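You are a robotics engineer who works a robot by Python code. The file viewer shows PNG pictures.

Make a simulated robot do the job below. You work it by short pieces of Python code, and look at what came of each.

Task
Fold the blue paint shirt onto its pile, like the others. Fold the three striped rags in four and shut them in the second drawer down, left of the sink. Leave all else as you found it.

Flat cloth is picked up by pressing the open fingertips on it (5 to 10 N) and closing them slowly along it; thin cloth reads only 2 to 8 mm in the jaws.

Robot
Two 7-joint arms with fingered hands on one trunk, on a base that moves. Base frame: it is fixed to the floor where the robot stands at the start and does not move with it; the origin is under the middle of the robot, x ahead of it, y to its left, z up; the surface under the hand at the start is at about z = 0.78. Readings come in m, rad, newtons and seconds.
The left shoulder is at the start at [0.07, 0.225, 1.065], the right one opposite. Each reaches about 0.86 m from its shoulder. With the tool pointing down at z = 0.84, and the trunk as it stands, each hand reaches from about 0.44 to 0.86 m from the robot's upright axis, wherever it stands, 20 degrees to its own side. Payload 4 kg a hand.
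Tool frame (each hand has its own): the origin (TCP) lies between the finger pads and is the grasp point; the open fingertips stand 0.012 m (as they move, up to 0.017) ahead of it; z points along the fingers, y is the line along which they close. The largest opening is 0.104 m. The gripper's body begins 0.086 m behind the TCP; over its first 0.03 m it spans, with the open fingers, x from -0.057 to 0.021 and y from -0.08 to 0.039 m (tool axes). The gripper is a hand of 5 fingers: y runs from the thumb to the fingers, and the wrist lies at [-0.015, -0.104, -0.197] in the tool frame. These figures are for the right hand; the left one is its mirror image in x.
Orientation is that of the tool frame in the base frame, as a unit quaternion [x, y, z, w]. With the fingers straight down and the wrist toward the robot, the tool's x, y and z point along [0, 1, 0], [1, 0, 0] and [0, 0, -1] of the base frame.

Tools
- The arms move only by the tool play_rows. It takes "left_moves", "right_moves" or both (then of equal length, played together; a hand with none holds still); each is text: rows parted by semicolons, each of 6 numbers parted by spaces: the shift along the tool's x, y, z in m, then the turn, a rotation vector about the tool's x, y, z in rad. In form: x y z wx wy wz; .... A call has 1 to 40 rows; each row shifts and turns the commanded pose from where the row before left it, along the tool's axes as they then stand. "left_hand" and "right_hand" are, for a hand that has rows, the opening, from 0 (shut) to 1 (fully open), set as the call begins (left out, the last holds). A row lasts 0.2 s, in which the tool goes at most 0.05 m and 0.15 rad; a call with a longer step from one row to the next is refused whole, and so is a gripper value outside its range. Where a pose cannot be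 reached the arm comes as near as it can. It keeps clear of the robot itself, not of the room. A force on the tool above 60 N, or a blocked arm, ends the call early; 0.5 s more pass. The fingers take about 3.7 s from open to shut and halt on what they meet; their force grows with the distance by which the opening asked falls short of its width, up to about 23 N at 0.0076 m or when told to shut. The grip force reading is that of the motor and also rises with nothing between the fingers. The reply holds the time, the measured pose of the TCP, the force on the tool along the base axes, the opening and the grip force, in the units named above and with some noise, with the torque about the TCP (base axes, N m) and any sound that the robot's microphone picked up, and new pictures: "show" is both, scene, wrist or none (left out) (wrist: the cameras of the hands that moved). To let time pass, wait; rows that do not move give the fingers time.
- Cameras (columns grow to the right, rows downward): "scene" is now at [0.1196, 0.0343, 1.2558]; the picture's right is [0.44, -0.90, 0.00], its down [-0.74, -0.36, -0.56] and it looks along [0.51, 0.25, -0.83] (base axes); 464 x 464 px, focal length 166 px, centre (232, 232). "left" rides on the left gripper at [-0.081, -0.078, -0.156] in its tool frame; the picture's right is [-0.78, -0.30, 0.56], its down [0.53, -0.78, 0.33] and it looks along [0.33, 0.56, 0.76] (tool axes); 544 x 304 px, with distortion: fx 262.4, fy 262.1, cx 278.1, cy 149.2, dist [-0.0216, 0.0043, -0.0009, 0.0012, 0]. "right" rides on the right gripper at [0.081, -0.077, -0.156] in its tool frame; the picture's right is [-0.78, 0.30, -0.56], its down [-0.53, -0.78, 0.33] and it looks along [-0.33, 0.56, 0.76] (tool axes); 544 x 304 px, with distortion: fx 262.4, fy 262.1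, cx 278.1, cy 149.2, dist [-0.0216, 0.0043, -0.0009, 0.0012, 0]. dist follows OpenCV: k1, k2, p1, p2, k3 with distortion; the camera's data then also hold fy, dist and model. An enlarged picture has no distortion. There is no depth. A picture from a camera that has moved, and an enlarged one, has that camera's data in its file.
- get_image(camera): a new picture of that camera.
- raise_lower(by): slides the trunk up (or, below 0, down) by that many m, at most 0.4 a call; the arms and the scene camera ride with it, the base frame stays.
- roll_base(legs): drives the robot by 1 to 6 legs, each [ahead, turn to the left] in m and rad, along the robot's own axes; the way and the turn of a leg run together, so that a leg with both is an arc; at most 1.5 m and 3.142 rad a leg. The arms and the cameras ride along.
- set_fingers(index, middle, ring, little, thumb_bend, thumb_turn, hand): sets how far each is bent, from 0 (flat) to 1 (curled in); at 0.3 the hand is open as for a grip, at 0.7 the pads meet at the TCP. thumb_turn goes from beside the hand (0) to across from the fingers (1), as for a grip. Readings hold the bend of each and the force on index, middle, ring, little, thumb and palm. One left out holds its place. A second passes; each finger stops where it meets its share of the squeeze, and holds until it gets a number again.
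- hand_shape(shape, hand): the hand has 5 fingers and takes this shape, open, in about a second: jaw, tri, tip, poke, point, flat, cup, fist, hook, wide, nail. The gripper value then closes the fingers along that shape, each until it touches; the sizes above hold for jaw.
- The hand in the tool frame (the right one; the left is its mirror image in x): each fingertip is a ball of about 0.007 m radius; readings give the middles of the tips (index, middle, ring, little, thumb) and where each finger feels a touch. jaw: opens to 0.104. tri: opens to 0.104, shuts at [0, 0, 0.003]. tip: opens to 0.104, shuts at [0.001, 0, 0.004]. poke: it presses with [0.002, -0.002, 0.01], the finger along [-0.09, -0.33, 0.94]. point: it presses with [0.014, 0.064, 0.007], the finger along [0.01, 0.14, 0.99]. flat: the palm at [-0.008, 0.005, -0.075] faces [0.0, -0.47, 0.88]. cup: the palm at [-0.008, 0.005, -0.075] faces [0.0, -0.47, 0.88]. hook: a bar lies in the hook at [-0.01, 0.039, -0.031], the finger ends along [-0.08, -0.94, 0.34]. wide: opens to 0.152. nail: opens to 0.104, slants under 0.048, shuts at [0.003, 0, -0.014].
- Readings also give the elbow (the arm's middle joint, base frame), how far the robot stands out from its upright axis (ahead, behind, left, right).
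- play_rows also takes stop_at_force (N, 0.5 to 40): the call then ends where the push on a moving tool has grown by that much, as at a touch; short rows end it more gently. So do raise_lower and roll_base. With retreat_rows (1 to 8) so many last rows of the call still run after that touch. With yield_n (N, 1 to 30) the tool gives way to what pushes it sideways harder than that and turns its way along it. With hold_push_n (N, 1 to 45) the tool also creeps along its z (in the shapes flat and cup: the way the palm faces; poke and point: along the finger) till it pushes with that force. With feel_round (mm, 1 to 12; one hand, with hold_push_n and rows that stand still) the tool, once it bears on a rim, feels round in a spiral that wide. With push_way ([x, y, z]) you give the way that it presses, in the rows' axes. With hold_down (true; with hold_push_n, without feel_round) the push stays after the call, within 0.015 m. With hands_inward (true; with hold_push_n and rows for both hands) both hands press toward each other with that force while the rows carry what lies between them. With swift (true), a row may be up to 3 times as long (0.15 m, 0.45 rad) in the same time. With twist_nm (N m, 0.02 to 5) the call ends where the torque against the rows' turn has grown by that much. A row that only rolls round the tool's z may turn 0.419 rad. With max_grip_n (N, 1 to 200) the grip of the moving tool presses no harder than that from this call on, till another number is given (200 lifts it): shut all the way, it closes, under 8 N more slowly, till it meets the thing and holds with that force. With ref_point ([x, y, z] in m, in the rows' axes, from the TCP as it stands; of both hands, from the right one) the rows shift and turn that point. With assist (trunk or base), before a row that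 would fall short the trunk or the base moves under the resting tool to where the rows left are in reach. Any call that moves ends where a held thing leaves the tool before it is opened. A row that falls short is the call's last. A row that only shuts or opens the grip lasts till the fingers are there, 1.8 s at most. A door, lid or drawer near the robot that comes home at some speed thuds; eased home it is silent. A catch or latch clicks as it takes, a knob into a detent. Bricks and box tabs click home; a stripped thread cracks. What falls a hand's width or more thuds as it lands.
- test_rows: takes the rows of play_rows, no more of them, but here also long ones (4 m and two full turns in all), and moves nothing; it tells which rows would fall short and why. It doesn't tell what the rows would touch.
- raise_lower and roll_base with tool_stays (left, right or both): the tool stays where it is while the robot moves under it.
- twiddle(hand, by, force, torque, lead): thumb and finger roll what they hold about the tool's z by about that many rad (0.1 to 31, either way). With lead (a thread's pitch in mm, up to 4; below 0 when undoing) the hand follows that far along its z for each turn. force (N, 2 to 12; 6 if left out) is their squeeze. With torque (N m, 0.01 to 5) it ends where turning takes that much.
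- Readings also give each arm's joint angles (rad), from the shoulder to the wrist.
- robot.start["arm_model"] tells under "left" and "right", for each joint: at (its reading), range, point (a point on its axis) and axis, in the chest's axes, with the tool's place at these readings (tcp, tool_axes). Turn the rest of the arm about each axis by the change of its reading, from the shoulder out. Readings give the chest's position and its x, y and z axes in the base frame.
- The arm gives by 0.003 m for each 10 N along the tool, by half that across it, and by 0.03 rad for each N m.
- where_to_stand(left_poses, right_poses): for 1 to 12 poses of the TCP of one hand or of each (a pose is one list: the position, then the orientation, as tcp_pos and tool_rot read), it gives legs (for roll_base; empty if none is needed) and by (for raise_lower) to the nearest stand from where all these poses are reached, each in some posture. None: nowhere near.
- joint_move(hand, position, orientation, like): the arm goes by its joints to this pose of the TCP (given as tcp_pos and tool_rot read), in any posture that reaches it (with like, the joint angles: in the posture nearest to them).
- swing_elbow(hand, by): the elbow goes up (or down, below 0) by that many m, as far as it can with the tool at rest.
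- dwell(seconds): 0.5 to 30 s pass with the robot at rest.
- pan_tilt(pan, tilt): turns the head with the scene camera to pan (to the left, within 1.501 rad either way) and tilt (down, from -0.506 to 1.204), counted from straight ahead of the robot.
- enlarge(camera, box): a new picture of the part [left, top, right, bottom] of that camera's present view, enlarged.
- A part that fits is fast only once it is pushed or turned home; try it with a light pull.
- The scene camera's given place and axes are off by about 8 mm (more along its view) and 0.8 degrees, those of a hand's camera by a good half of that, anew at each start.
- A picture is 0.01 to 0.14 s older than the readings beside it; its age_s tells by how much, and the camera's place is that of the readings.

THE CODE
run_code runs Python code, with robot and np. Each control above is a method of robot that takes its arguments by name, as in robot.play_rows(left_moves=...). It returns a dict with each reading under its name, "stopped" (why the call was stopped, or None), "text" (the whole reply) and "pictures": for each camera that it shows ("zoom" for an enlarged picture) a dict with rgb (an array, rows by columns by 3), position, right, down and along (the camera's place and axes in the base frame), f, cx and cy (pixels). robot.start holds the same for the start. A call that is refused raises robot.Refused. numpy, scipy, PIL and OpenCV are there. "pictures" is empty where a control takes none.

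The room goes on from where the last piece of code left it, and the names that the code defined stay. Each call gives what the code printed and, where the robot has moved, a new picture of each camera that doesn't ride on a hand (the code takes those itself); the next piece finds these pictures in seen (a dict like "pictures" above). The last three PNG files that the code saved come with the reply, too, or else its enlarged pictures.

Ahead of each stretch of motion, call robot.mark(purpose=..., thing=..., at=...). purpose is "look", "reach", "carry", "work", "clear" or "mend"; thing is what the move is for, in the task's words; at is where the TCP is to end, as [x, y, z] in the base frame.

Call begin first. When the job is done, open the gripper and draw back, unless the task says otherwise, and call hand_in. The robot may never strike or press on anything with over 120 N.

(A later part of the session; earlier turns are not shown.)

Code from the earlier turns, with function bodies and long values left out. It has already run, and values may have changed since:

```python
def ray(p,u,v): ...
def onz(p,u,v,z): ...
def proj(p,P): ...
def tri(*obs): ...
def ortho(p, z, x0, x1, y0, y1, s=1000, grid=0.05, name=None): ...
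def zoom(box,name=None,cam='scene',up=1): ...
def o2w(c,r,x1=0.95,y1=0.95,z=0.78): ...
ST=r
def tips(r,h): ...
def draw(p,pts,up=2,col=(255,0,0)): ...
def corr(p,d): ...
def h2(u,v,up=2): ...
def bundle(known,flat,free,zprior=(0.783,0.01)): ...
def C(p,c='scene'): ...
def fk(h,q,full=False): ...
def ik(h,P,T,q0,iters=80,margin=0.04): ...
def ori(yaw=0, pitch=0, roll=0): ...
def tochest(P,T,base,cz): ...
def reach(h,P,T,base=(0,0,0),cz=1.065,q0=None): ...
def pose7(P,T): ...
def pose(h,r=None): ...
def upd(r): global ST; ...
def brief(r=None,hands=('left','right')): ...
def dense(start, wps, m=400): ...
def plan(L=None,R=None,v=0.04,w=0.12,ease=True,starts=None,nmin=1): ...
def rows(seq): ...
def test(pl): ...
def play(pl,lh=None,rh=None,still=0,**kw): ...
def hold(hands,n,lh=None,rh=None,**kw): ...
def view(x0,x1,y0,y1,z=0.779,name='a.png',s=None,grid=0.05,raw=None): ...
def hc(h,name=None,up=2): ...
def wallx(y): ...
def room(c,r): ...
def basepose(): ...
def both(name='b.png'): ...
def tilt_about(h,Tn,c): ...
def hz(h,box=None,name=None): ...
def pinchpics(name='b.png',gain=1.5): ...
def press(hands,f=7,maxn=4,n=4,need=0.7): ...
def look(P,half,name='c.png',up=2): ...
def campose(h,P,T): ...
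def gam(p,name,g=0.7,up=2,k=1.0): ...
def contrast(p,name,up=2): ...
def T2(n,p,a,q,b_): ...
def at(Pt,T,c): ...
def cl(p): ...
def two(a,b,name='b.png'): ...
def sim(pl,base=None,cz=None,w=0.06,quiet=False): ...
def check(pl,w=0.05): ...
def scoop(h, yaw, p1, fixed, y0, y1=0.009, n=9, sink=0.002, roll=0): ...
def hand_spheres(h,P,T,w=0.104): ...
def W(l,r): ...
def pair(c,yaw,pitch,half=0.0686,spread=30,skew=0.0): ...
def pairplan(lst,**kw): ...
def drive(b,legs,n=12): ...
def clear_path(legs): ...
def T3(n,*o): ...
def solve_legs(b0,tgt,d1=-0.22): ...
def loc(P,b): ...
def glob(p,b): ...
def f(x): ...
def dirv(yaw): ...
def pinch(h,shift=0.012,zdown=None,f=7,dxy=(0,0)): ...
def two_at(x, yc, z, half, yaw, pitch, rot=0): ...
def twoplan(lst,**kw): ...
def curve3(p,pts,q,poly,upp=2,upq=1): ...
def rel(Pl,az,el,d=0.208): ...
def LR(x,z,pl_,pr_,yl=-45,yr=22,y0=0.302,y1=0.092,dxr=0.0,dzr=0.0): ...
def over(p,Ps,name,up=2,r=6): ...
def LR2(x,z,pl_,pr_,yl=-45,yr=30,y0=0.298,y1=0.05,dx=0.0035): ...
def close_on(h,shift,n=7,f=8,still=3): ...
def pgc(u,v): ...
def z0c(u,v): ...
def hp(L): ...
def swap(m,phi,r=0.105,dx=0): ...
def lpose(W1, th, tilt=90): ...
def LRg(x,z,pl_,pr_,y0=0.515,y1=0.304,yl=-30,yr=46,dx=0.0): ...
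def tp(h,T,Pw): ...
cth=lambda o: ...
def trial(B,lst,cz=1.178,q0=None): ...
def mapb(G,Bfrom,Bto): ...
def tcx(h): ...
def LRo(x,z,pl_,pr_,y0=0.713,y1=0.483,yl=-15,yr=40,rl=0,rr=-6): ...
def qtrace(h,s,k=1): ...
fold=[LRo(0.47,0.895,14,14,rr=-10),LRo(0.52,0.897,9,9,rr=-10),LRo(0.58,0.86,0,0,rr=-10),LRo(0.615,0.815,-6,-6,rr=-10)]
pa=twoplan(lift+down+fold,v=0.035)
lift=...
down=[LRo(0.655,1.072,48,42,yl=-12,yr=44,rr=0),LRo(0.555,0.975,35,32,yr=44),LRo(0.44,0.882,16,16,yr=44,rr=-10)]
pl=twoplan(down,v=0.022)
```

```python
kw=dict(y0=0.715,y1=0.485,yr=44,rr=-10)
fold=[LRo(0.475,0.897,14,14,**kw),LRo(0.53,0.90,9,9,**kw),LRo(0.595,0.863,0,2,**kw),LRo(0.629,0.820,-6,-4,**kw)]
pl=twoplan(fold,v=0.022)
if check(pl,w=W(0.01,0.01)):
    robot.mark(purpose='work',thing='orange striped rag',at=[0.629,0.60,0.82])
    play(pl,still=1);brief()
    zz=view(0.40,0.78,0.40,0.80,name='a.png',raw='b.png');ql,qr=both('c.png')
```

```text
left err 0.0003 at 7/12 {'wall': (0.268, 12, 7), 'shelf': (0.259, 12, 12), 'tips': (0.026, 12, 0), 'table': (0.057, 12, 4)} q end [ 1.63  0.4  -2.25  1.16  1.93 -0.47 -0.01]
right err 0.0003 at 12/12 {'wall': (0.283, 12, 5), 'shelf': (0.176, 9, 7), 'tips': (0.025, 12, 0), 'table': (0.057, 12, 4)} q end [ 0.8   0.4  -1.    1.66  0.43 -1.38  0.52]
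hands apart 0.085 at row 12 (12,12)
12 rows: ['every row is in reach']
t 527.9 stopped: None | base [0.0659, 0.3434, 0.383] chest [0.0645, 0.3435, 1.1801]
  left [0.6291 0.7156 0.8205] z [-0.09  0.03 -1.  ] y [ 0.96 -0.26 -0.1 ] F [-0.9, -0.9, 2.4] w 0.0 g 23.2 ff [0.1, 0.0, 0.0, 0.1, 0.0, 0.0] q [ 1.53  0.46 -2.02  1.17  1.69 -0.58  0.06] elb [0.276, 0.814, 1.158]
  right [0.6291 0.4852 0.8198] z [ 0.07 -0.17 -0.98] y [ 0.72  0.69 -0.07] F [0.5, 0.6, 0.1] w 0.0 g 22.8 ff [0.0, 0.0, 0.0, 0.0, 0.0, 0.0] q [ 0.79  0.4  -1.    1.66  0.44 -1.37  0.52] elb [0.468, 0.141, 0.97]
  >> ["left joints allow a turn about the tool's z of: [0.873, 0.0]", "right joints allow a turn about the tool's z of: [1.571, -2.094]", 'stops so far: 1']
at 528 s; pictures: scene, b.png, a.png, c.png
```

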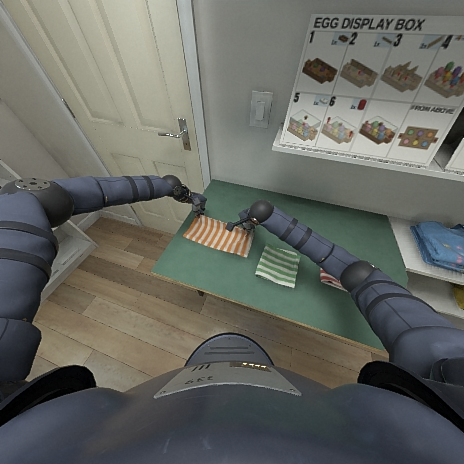

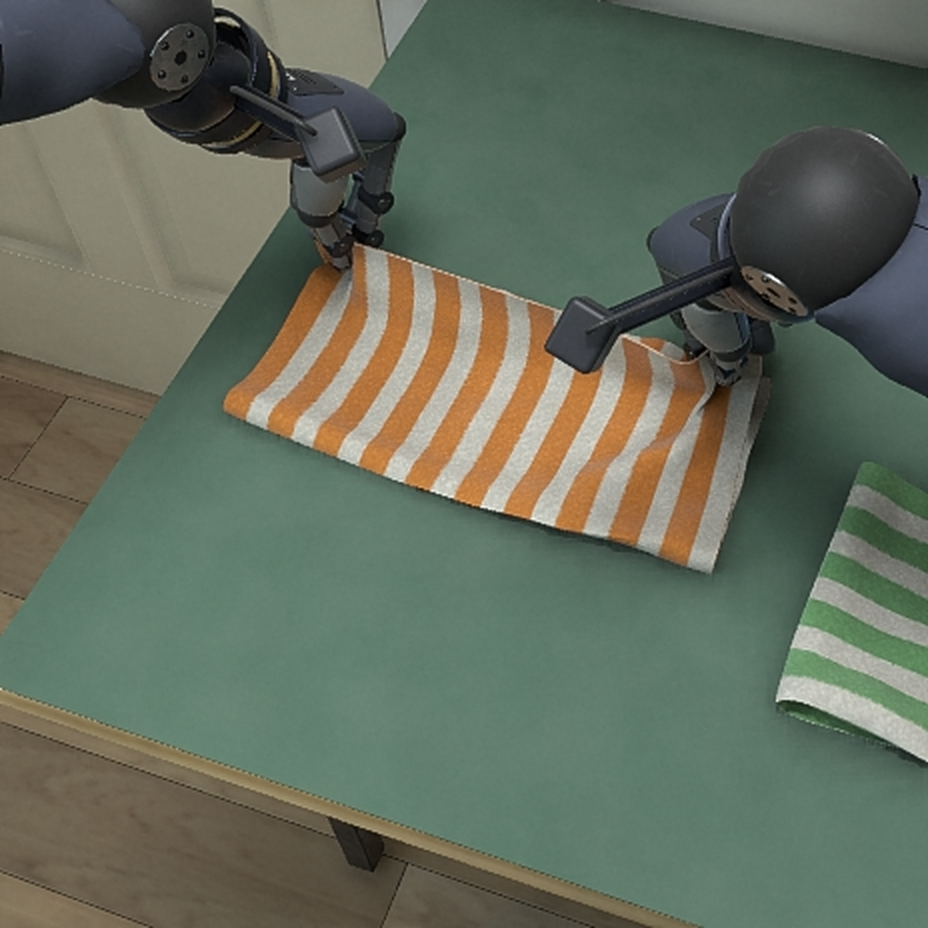

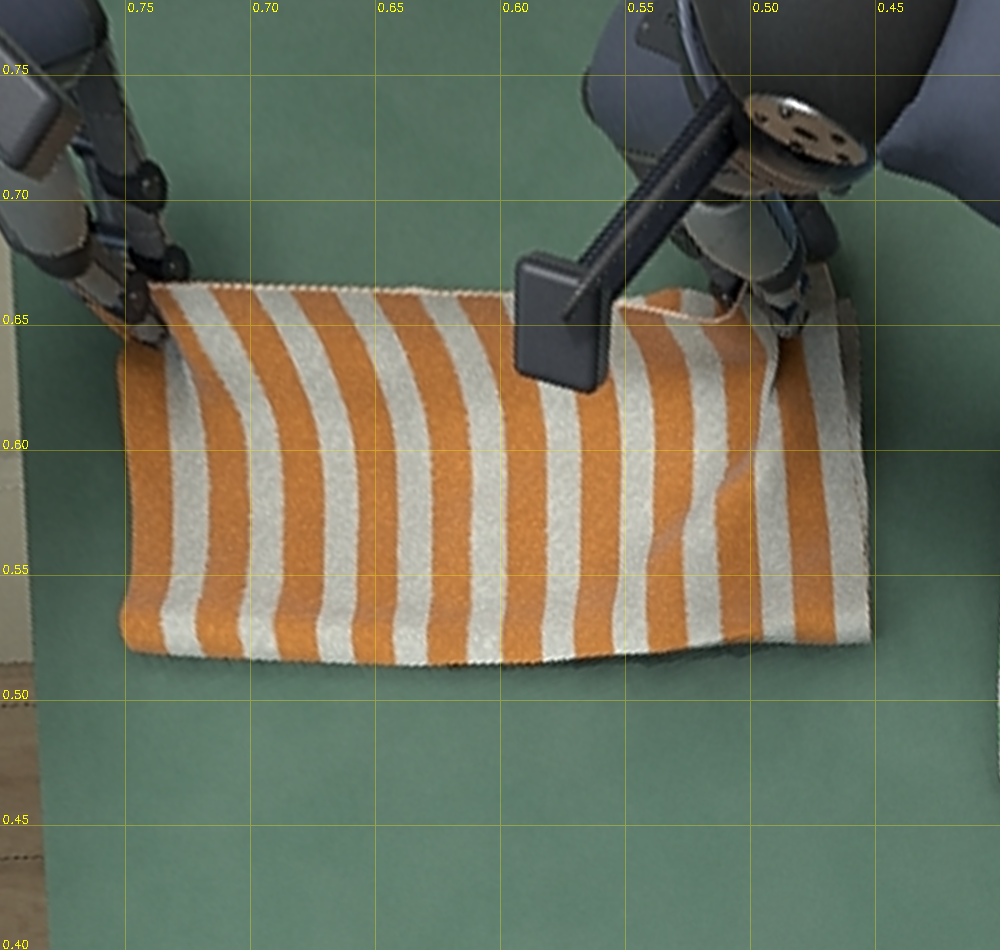

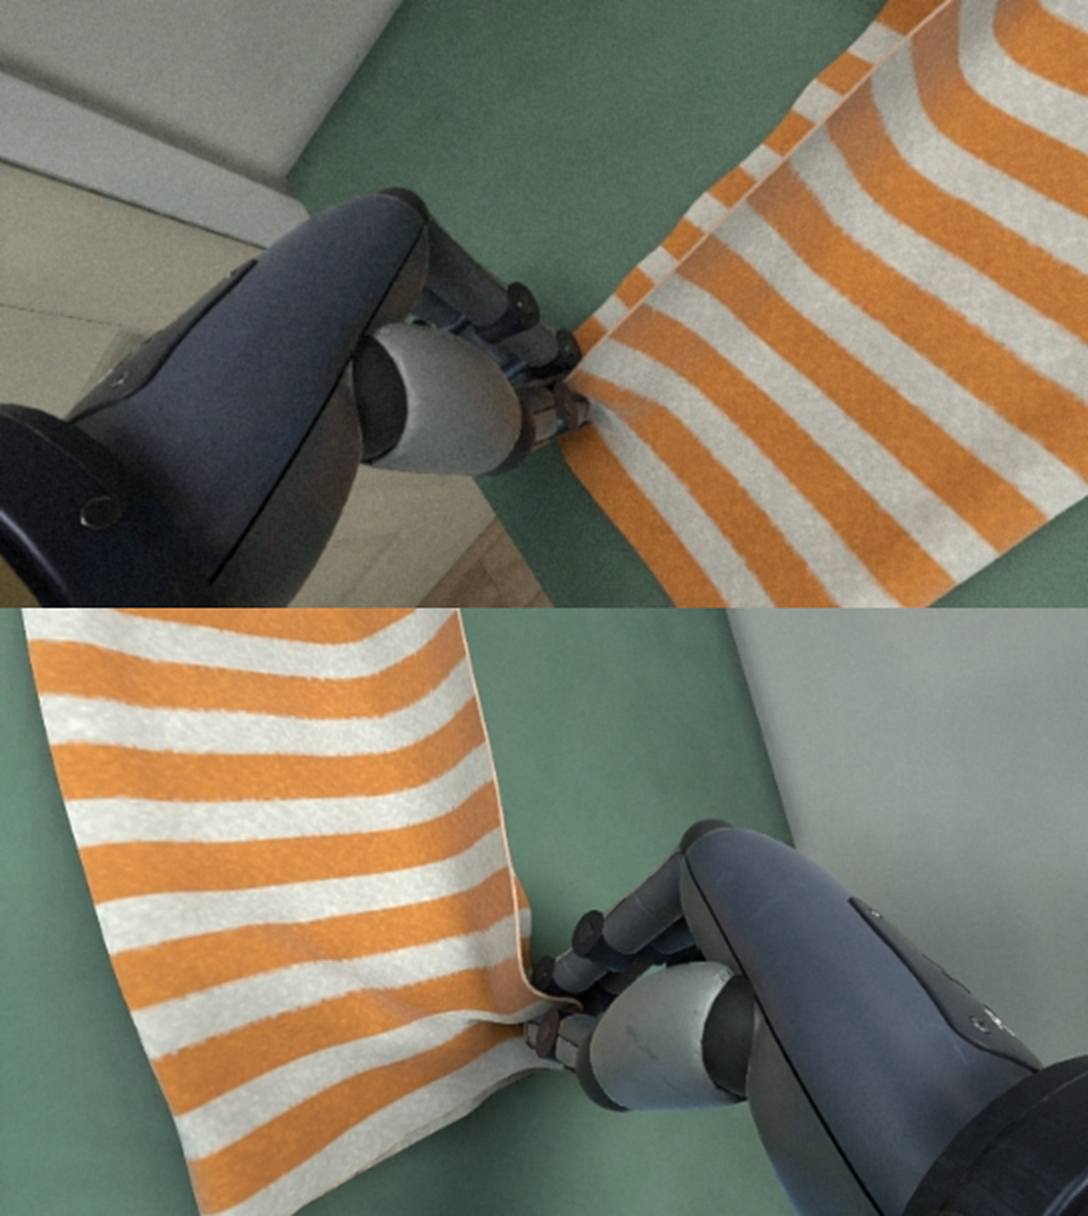

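```python
seq={}
for h,yaw,roll,p0 in (('left',-15,0,-6),('right',44,-10,-4)):
    P,T=pose(h);s=[(P,T)];P2=P+[0.002,0,-0.008];s+=[((P+P2)/2,T),(P2,T)];seq[h]=s
robot.mark(purpose='work',thing='orange striped rag',at=[0.631,0.60,0.812])
play(seq)
seq={}
for h,yaw,roll,p0 in (('left',-15,0,-6),('right',44,-10,-4)):
    P,T=pose(h);th=P+T@np.array([0,-0.004,0.004]);s=[(P,T)];n=7
    for k in range(1,n+1):
        Tn=ori(yaw,p0+(8-p0)*k/n,roll);s.append((th+np.array([0.006*max(0,k-3)/4,0,-0.004*k/n])-Tn@np.array([0,-0.004-0.022*min(1,k/6),0.004]),Tn))
    seq[h]=s
robot.mark(purpose='clear',thing='orange striped rag',at=[0.655,0.60,0.81])
if check(seq,w=W(0.04,0.04)):
    play(seq,lh=0.35,rh=0.35,still=1);brief()
    for h in ('left','right'): print(h,tips(ST,h)[[0,1,4]])
    zz=view(0.40,0.78,0.40,0.80,name='a.png',raw='b.png');ql,qr=both('c.png')
```

```text
left err 0.0002 at 1/7 {'wall': (0.244, 6, 5), 'shelf': (0.261, 0, 12), 'tips': (0.015, 7, 3), 'table': (0.049, 0, 4)} q end [ 1.45  0.5  -2.    1.18  1.59 -0.3   0.1 ]
right err 0.0000 at 0/7 {'wall': (0.261, 7, 5), 'shelf': (0.188, 7, 7), 'tips': (0.014, 7, 3), 'table': (0.048, 0, 4)} q end [ 0.72  0.43 -1.    1.66  0.26 -1.15  0.59]
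hands apart 0.085 at row 0 (12,12)
7 rows: ['every row is in reach']
t 530.4 stopped: None | base [0.066, 0.3434, 0.383] chest [0.0644, 0.3435, 1.1818]
  left [0.6576 0.7097 0.8126] z [ 0.13 -0.04 -0.99] y [ 0.96 -0.26  0.14] F [-1.2, -0.7, 0.5] w 0.0358 g 0.1 ff [0.1, 0.0, 0.0, 0.1, 0.0, 0.0] q [ 1.46  0.49 -2.01  1.17  1.61 -0.29  0.09] elb [0.268, 0.818, 1.14]
  right [0.6521 0.5    0.812 ] z [ 0.22 -0.03 -0.97] y [0.71 0.69 0.14] F [1.3, -0.1, 2.4] w 0.0355 g 0.0 ff [0.0, 0.0, 0.1, 0.0, 0.0, 0.1] q [ 0.72  0.42 -1.    1.66  0.25 -1.15  0.58] elb [0.454, 0.128, 0.957]
  >> ["left joints allow a turn about the tool's z of: [0.0, 0.0]", "right joints allow a turn about the tool's z of: [1.92, -2.618]", 'stops so far: 1']
left [[0.6812 0.6967 0.8123]
 [0.6847 0.7138 0.8124]
 [0.6321 0.7169 0.8061]]
right [[0.6668 0.5211 0.8103]
 [0.6779 0.5089 0.8138]
 [0.6336 0.4813 0.8059]]
at 530 s; pictures: scene, b.png, a.png, c.png
```

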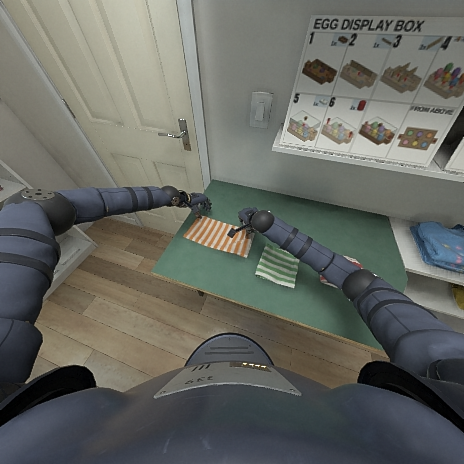

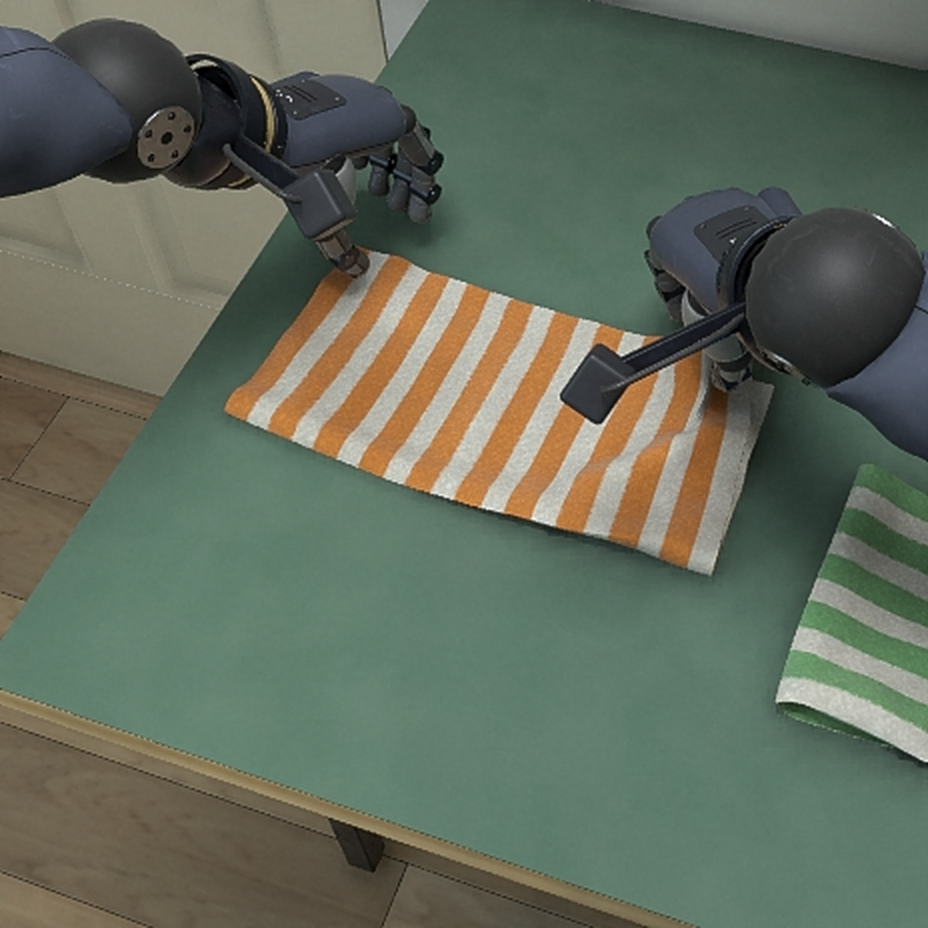

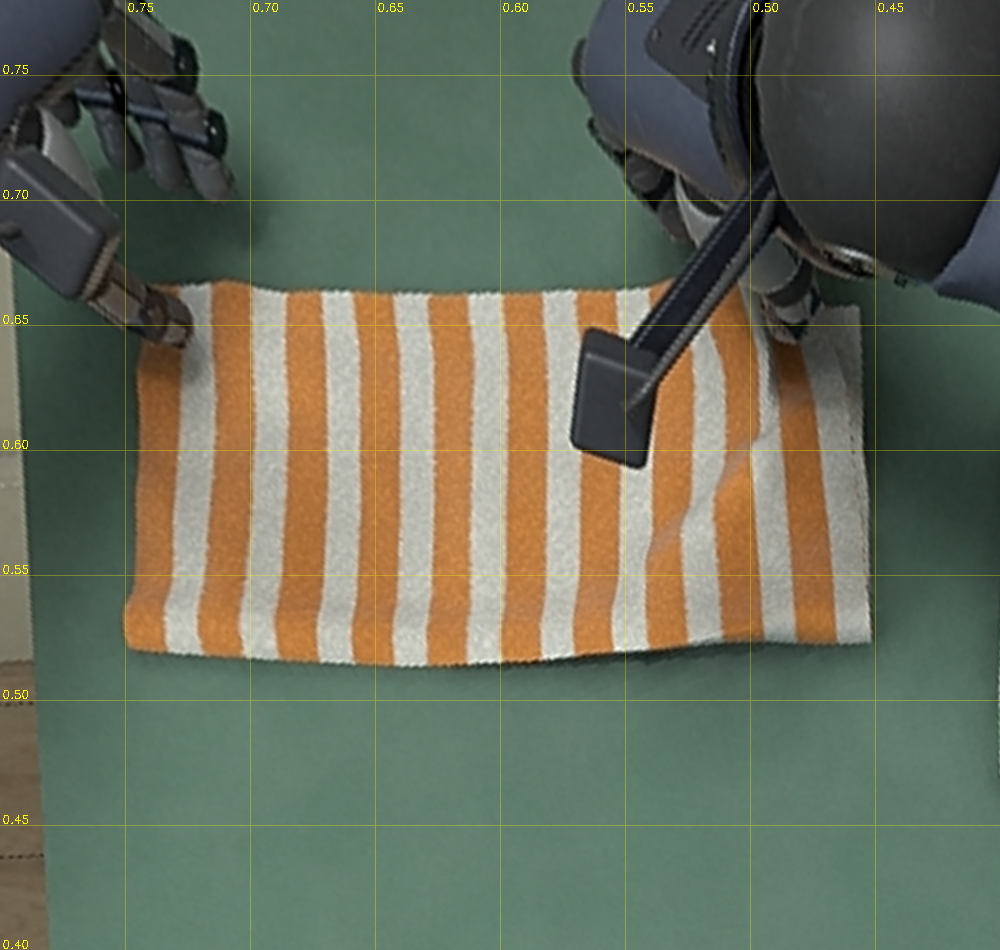

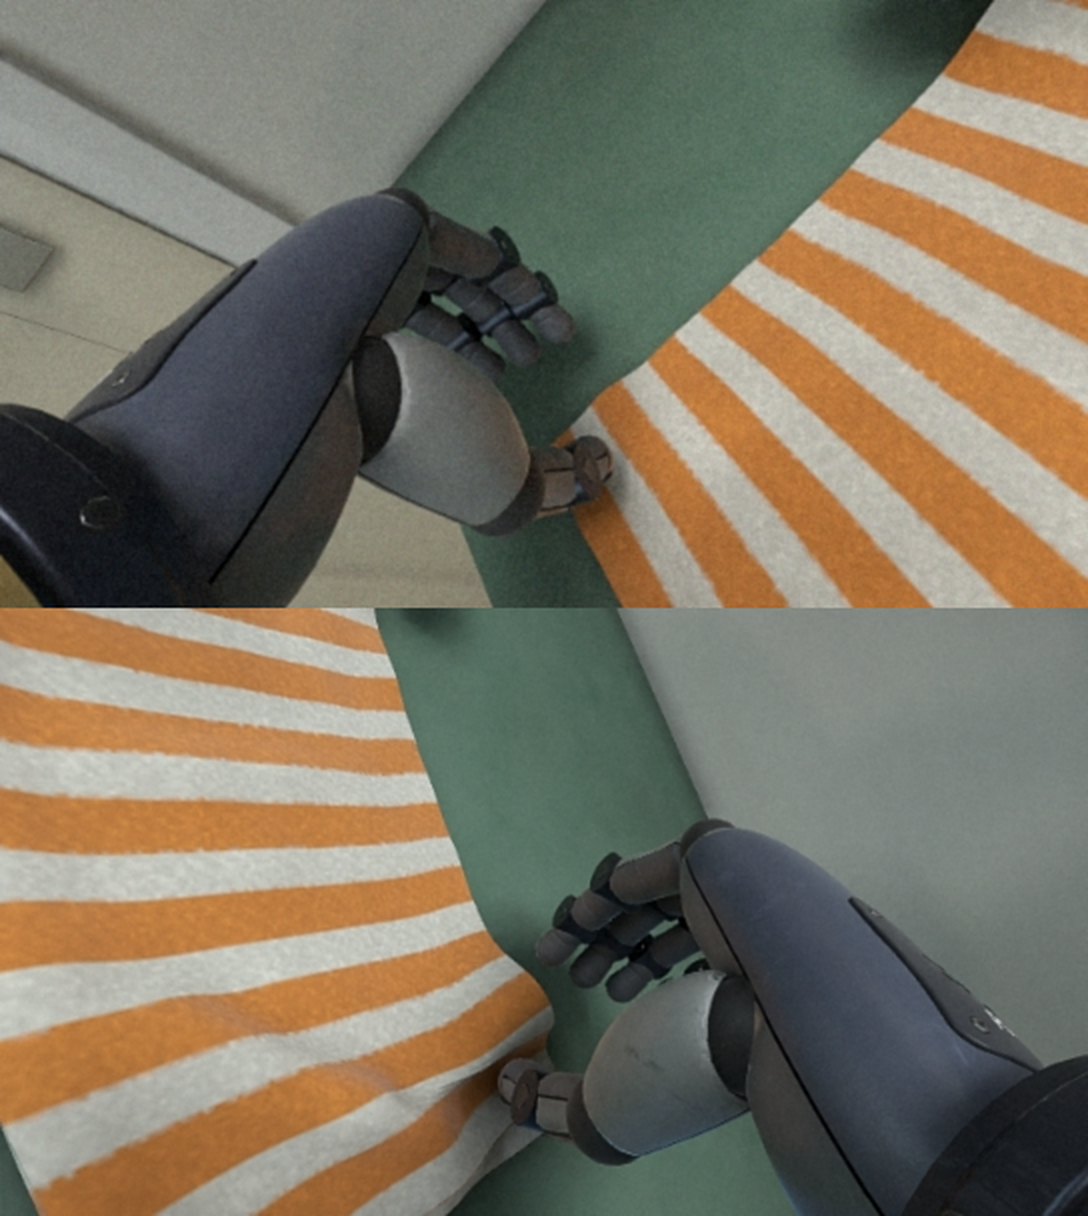

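```python
TR=ori(90,-3,0)
R=[(np.array([0.645,0.51,0.86]),ori(50,6,-8)),(np.array([0.60,0.64,0.895]),ori(78,0,-2)),(np.array([0.584,0.723,0.893]),TR)]
L=[(np.array([0.645,0.715,0.865]),ori(-15,10,0)),(np.array([0.50,0.80,0.96]),ori(-5,25,0)),(np.array([0.40,0.82,1.0]),ori(5,35,0))]
pl=plan(L=L,R=R,v=0.035)
ok=check(pl,w=W(0.04,0.05));qtrace('right',pl['right'],2)
q=np.array(ST['right_joint angles'])
for P,T in pl['right']: q,e=reach('right',P,T,basepose(),1.18,q)
for P,T in [((0.584,0.723,0.792),TR),((0.584,0.704,0.792),TR),((0.584,0.66,0.858),ori(90,2)),((0.584,0.60,0.882),ori(90,10)),((0.584,0.52,0.82),ori(90,12)),((0.584,0.545,0.82),ori(90,-14)),((0.57,0.41,0.812),ori(90,-16))]:
    q,e=reach('right',np.array(P),T,basepose(),1.09,q);print(P,round(float(e),4),np.round(q,2))
```

```text
left err 0.0003 at 12/12 {'wall': (0.244, 0, 5), 'shelf': (0.26, 2, 6), 'tips': (0.015, 0, 3), 'table': (0.059, 0, 4)} q end [ 1.42  1.68 -1.74  2.31  0.04 -0.35  1.42]
right err 0.0003 at 9/12 {'wall': (0.259, 0, 5), 'shelf': (0.142, 8, 11), 'tips': (0.014, 0, 3), 'table': (0.057, 0, 4)} q end [ 1.2  -0.2  -1.01  0.73  1.11 -1.13 -0.45]
hands apart 0.093 at row 0 (12,12)
12 rows: ['every row is in reach']
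0 [0.652 0.5   0.812] 0.0 [ 0.72  0.42 -1.    1.65  0.25 -1.15  0.58]
2 [0.646 0.509 0.858] 0.0 [ 0.81  0.44 -0.97  1.71  0.44 -1.21  0.47]
4 [0.63  0.545 0.88 ] 0.0 [ 0.9   0.38 -0.98  1.63  0.64 -1.2   0.29]
6 [0.614 0.592 0.891] 0.0 [ 0.98  0.27 -1.01  1.49  0.78 -1.19  0.13]
8 [0.6   0.641 0.895] 0.0 [ 1.06  0.12 -1.02  1.28  0.93 -1.17 -0.07]
10 [0.589 0.692 0.894] 0.0 [ 1.14 -0.06 -1.03  0.99  1.04 -1.15 -0.27]
12 [0.584 0.723 0.893] 0.0 [ 1.2  -0.2  -1.01  0.73  1.11 -1.13 -0.45]
(0.584, 0.723, 0.792) 0.0001 [ 1.19 -0.2  -1.02  0.71  1.1  -1.12 -0.46]
(0.584, 0.704, 0.792) 0.0002 [ 1.16 -0.13 -1.02  0.85  1.09 -1.15 -0.41]
(0.584, 0.66, 0.858) 0.0 [ 1.14  0.07 -0.96  1.22  1.13 -1.24 -0.29]
(0.584, 0.6, 0.882) 0.0 [ 1.03  0.29 -0.86  1.52  1.19 -1.22 -0.27]
(0.584, 0.52, 0.82) 0.0001 [ 0.82  0.51 -0.81  1.7   1.24 -1.11 -0.39]
(0.584, 0.545, 0.82) 0.0003 [ 1.1   0.27 -1.02  1.43  1.13 -1.48 -0.23]
(0.57, 0.41, 0.812) 0.0001 [ 0.96  0.63 -0.94  1.81  1.22 -1.53 -0.22]
at 530 s; pictures: scene
```

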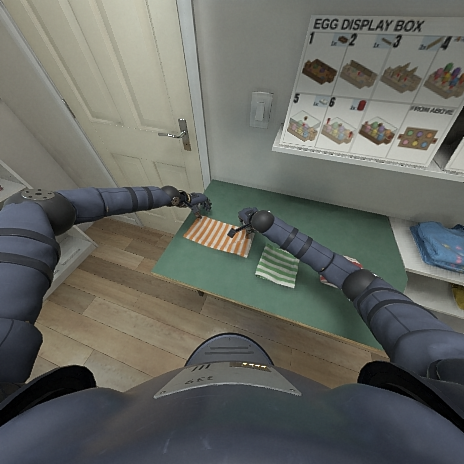

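```python
robot.mark(purpose='reach',thing='orange striped rag',at=[0.584,0.723,0.805])
play(pl,rh=0.42);brief()
zz=view(0.45,0.78,0.50,0.83,name='a.png',raw='b.png');qr=hc('right','c.png')
print(tips(ST,'right'))
```

```text
t 533.3 stopped: None | base [0.066, 0.3434, 0.383] chest [0.0645, 0.3436, 1.1797]
  left [0.3996 0.8193 1.0007] z [ 0.57  0.05 -0.82] y [0.82 0.07 0.57] F [0.6, -1.4, -0.2] w 0.0358 g 0.1 ff [0.0, 0.0, 0.1, 0.1, 0.1, 0.1] q [ 1.39  1.68 -1.7   2.32  0.07 -0.36  1.4 ] elb [-0.094, 0.878, 1.18]
  right [0.5849 0.7234 0.8938] z [ 0.   -0.05 -1.  ] y [ 0.01  1.   -0.05] F [0.3, -1.4, 1.4] w 0.0432 g 0.0 ff [0.0, 0.1, 0.0, 0.0, 0.0, 0.0] q [ 1.25 -0.17 -1.14  0.73  1.23 -1.08 -0.41] elb [0.471, 0.345, 1.086]
  >> ["left joints allow a turn about the tool's z of: [0.175, -2.094]", "right joints allow a turn about the tool's z of: [1.222, -0.175]", 'stops so far: 1']
[[0.5792 0.7522 0.8885]
 [0.5961 0.752  0.8881]
 [0.6122 0.7532 0.8925]
 [0.627  0.7546 0.9039]
 [0.5845 0.6934 0.8918]]
at 533 s; pictures: scene, b.png, a.png, c.png
```

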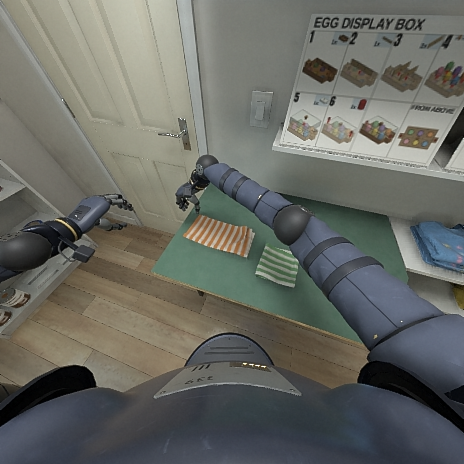

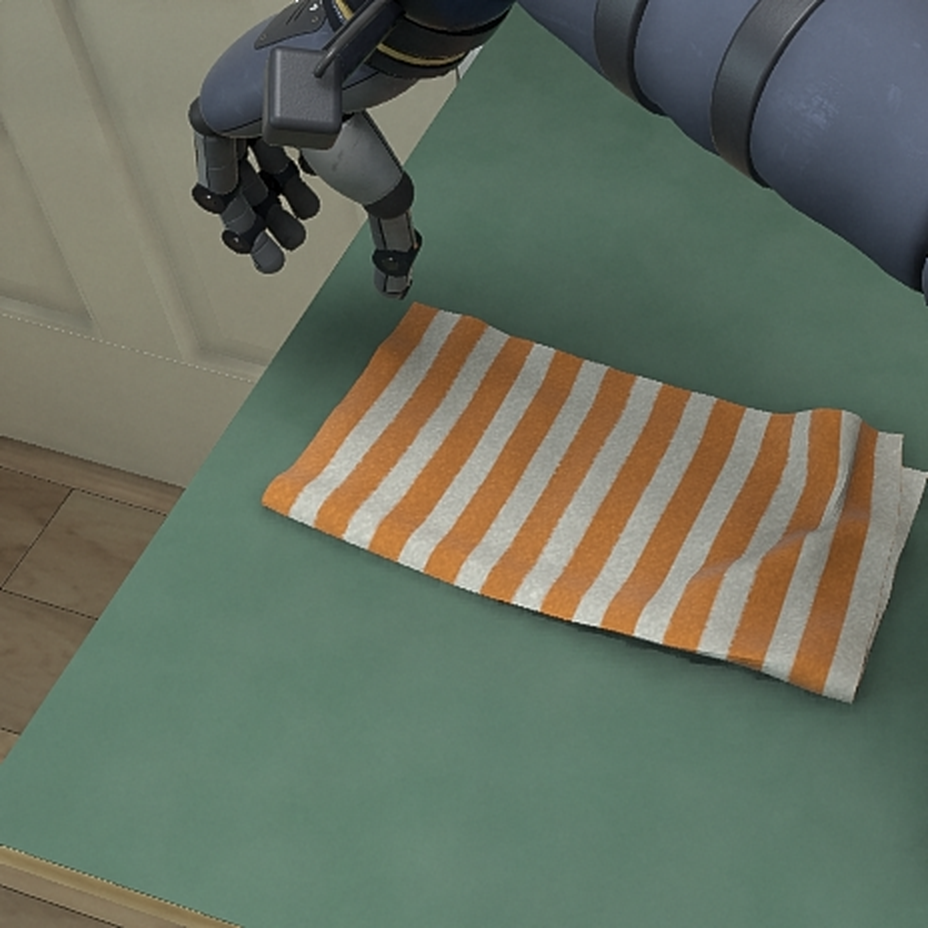

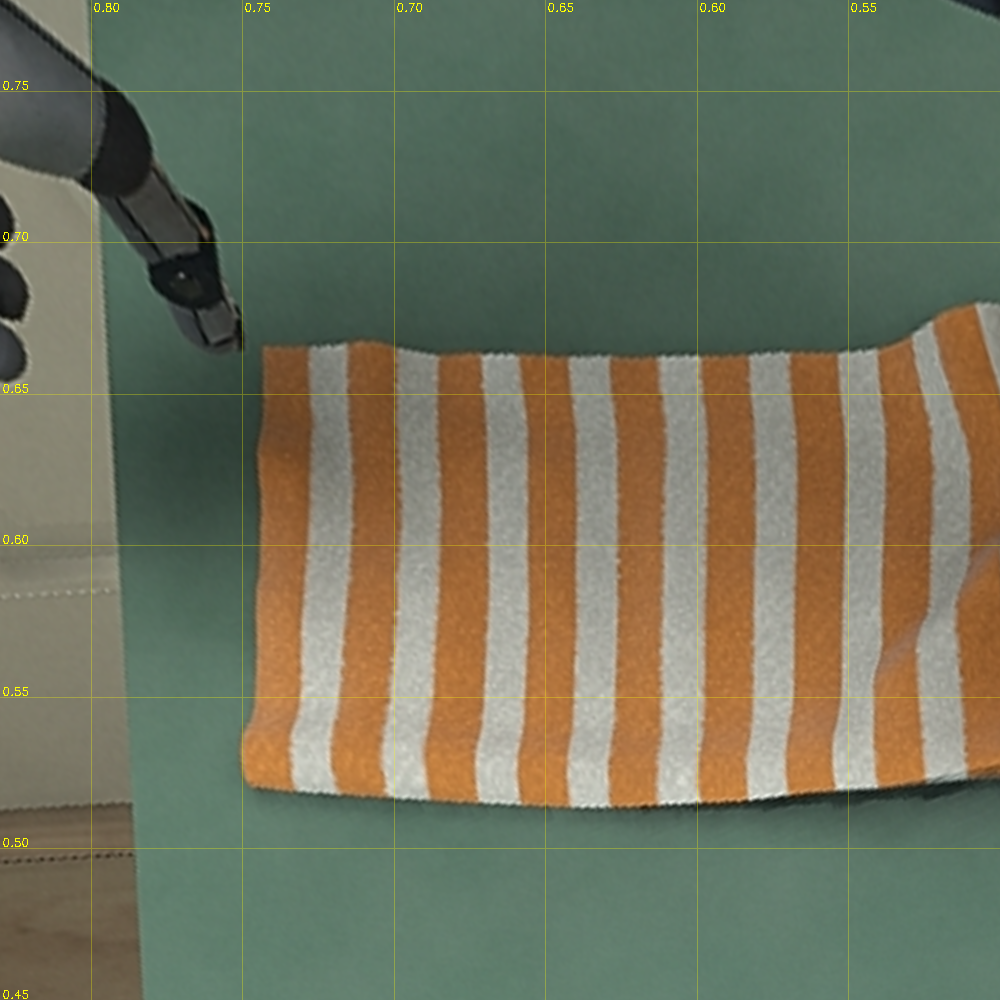

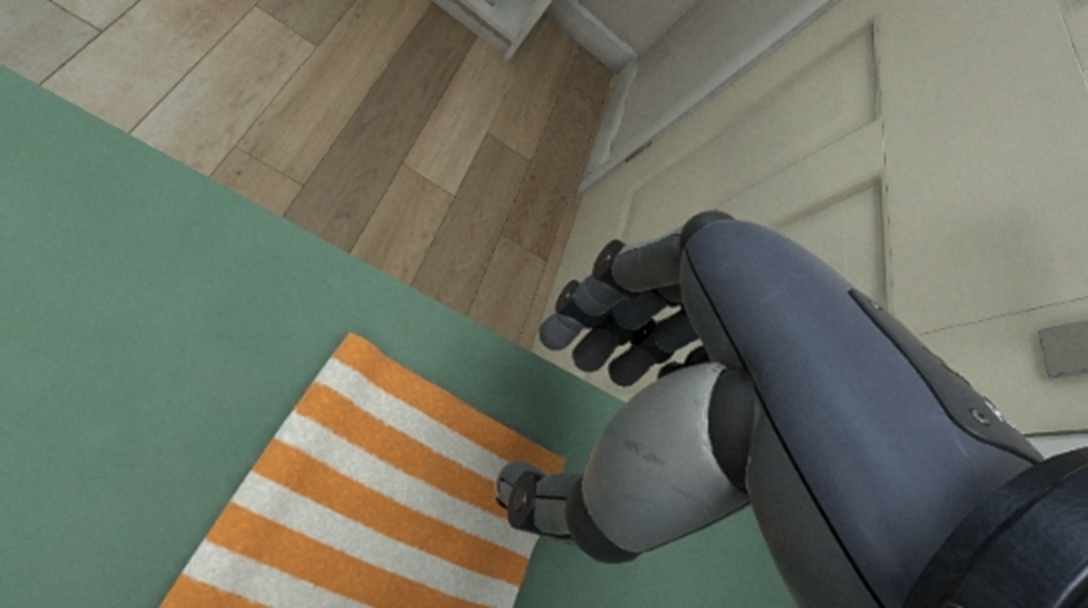

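```python
upd(robot.raise_lower(by=-0.091));brief(hands=('right',))
P,T=pose('right')
if abs(P[2]-0.803)<0.008 and abs(P[1]-0.723)<0.004:
    press(['right'],f=8);brief(hands=('right',));print(tips(ST,'right'))
    close_on('right',-0.018)
zz=view(0.45,0.78,0.50,0.83,name='a.png',raw='b.png');qr=hc('right','c.png')
```

```text
t 535.1 stopped: None | base [0.066, 0.3434, 0.383] chest [0.0642, 0.3434, 1.0892]
  right [0.5852 0.7234 0.8034] z [ 0.   -0.05 -1.  ] y [ 0.01  1.   -0.05] F [0.1, 0.2, 0.2] w 0.0432 g 0.1 ff [0.0, 0.1, 0.0, 0.0, 0.0, 0.0] q [ 1.25 -0.17 -1.14  0.73  1.23 -1.08 -0.41] elb [0.471, 0.345, 0.995]
  >> ['stops so far: 1']
t 537.0 stopped: None | base [0.066, 0.3434, 0.383] chest [0.064, 0.3433, 1.0893]
  right [0.5854 0.723  0.7935] z [ 0.   -0.04 -1.  ] y [ 0.01  1.   -0.04] F [1.8, 0.7, 7.0] w 0.0437 g 0.0 ff [3.7, 0.8, 0.1, 0.0, 0.0, 0.1] q [ 1.23 -0.17 -1.14  0.73  1.22 -1.06 -0.43] elb [0.47, 0.345, 0.99]
  >> ["right joints allow a turn about the tool's z of: [1.222, -0.175]", 'stops so far: 1']
[[0.5797 0.7518 0.7884]
 [0.5966 0.7516 0.788 ]
 [0.6127 0.7528 0.7924]
 [0.6275 0.7541 0.8038]
 [0.585  0.693  0.7914]]
t 539.5 stopped: None | base [0.066, 0.3434, 0.383] chest [0.0635, 0.343, 1.0892]
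  right [0.5839 0.7053 0.794 ] z [-0.   -0.04 -1.  ] y [ 0.01  1.   -0.04] F [-1.9, 0.5, 9.0] w 0.0 g 23.0 ff [2.9, 0.0, 0.1, 0.1, 0.1, 0.0] q [ 1.21 -0.1  -1.14  0.85  1.21 -1.09 -0.38] elb [0.48, 0.323, 0.981]
  >> ["right joints allow a turn about the tool's z of: [1.396, -0.349]", 'stops so far: 1']
[[0.0051, 0.01, 0.0057], [-0.0109, 0.0077, 0.0046], [-0.027, 0.0, 0.0005], [-0.0436, 0.0018, -0.0116], [0.0001, -0.0055, 0.004]] [0.66, 0.69, 0.72, 0.72, 0.7, 1.0]
at 540 s; pictures: scene, b.png, a.png, c.png
```

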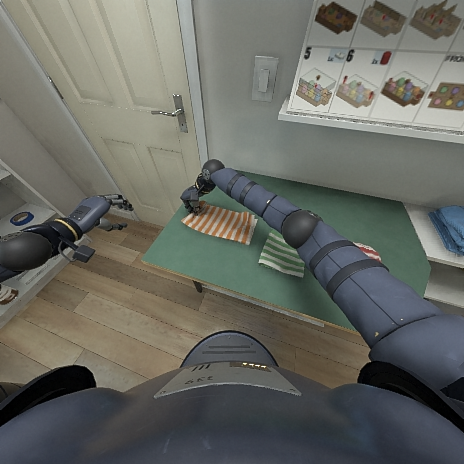

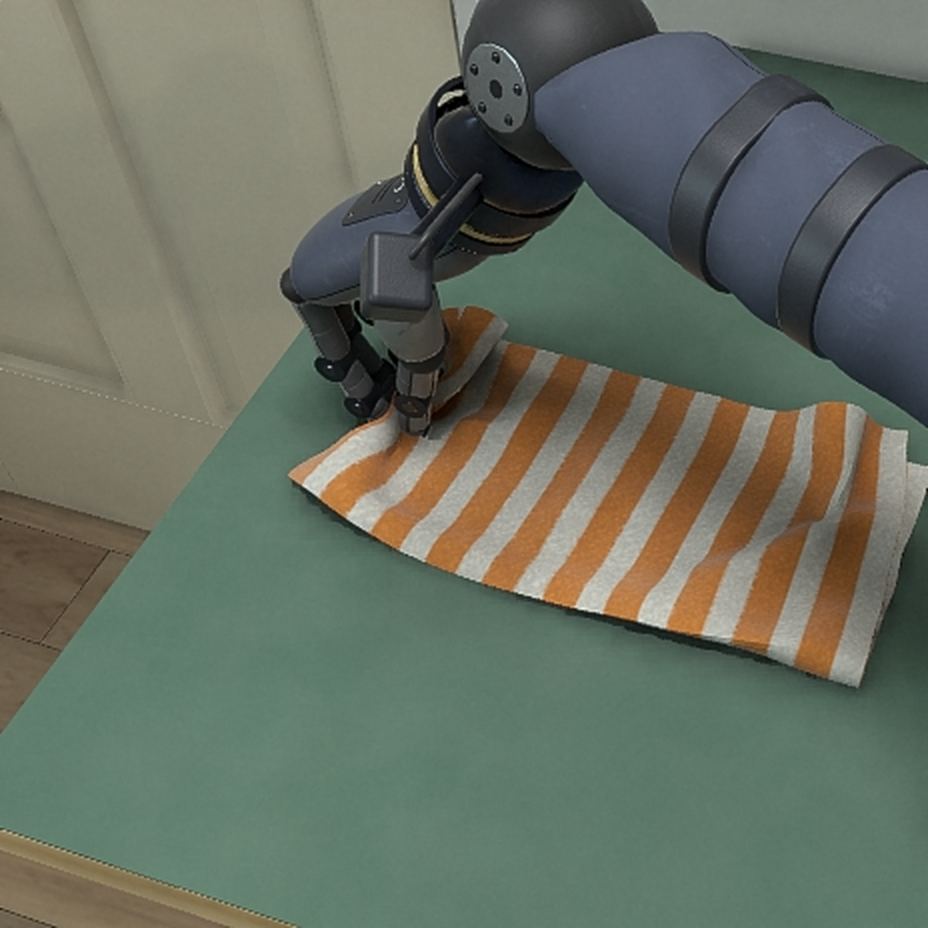

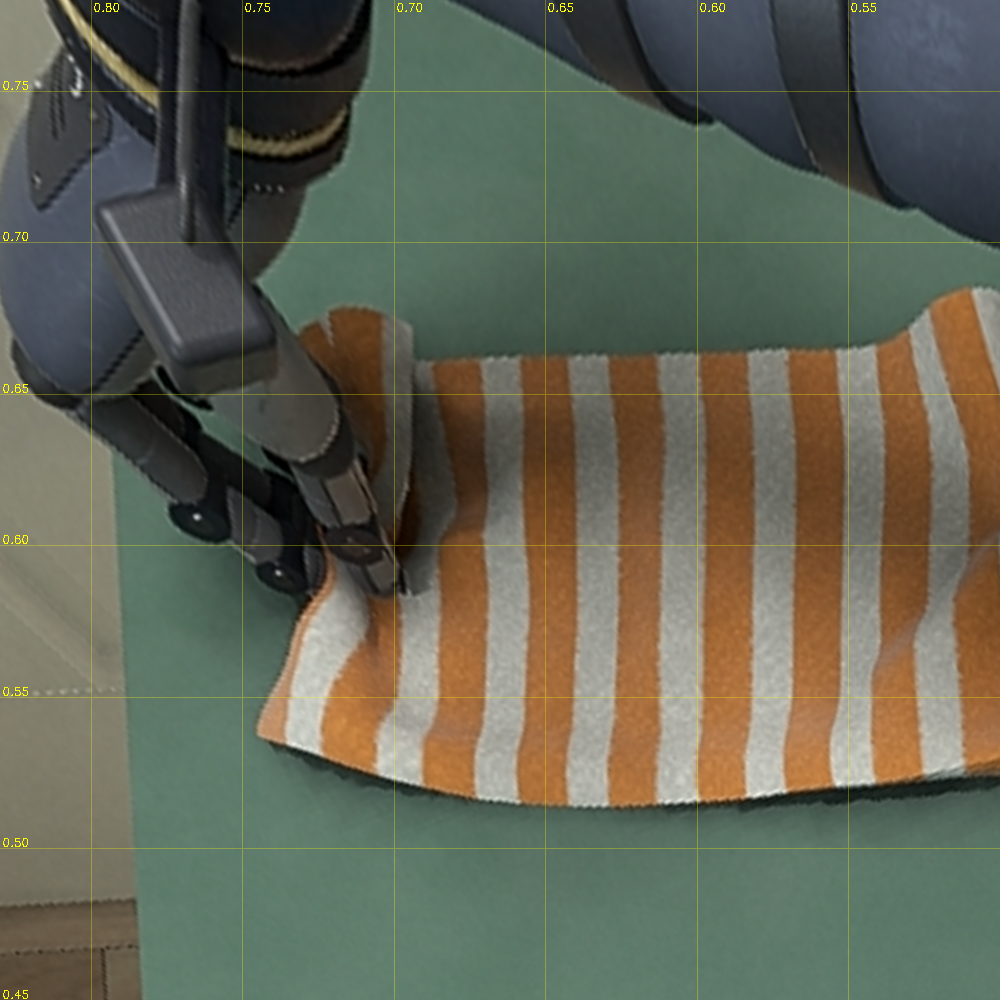

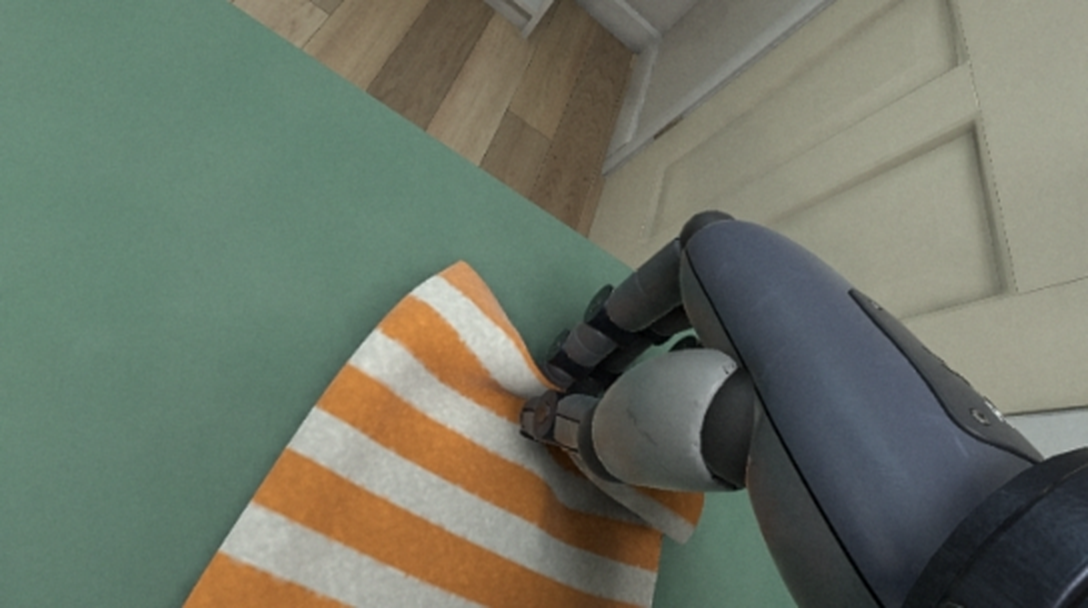

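```python
arc=[(np.array([0.585,0.694,0.815]),ori(90,-3)),(np.array([0.585,0.660,0.862]),ori(90,2)),(np.array([0.585,0.598,0.887]),ori(90,10)),(np.array([0.585,0.542,0.863]),ori(90,14)),(np.array([0.585,0.517,0.822]),ori(90,12))]
pl=plan(R=arc,v=0.02)
if check(pl,w=W(0.04,0.01)):
    robot.mark(purpose='work',thing='orange striped rag',at=[0.585,0.517,0.822])
    play(pl,still=1);brief(hands=('right',))
    zz=view(0.45,0.73,0.40,0.68,name='a.png',raw='b.png');qr=hc('right','c.png')
```

```text
right err 0.0001 at 15/15 {'wall': (0.316, 1, 7), 'shelf': (0.128, 7, 11), 'tips': (0.0, 0, 0), 'table': (0.033, 0, 4)} q end [ 0.91  0.58 -0.95  1.7   1.33 -1.01 -0.36]
hands apart 0.154 at row 0 (0,6)
15 rows: ['every row is in reach']
t 543.4 stopped: None | base [0.066, 0.3434, 0.383] chest [0.0645, 0.3435, 1.0898]
  right [0.5865 0.5152 0.8189] z [-0.    0.2  -0.98] y [-0.    0.98  0.2 ] F [0.9, 2.2, 1.3] w 0.0 g 23.4 ff [0.0, 0.1, 0.0, 0.0, 0.0, 0.0] q [ 0.93  0.6  -0.98  1.7   1.34 -0.99 -0.36] elb [0.493, 0.088, 0.93]
  >> ["right joints allow a turn about the tool's z of: [1.92, -2.618]", 'stops so far: 1']
at 543 s; pictures: scene, b.png, a.png, c.png
```

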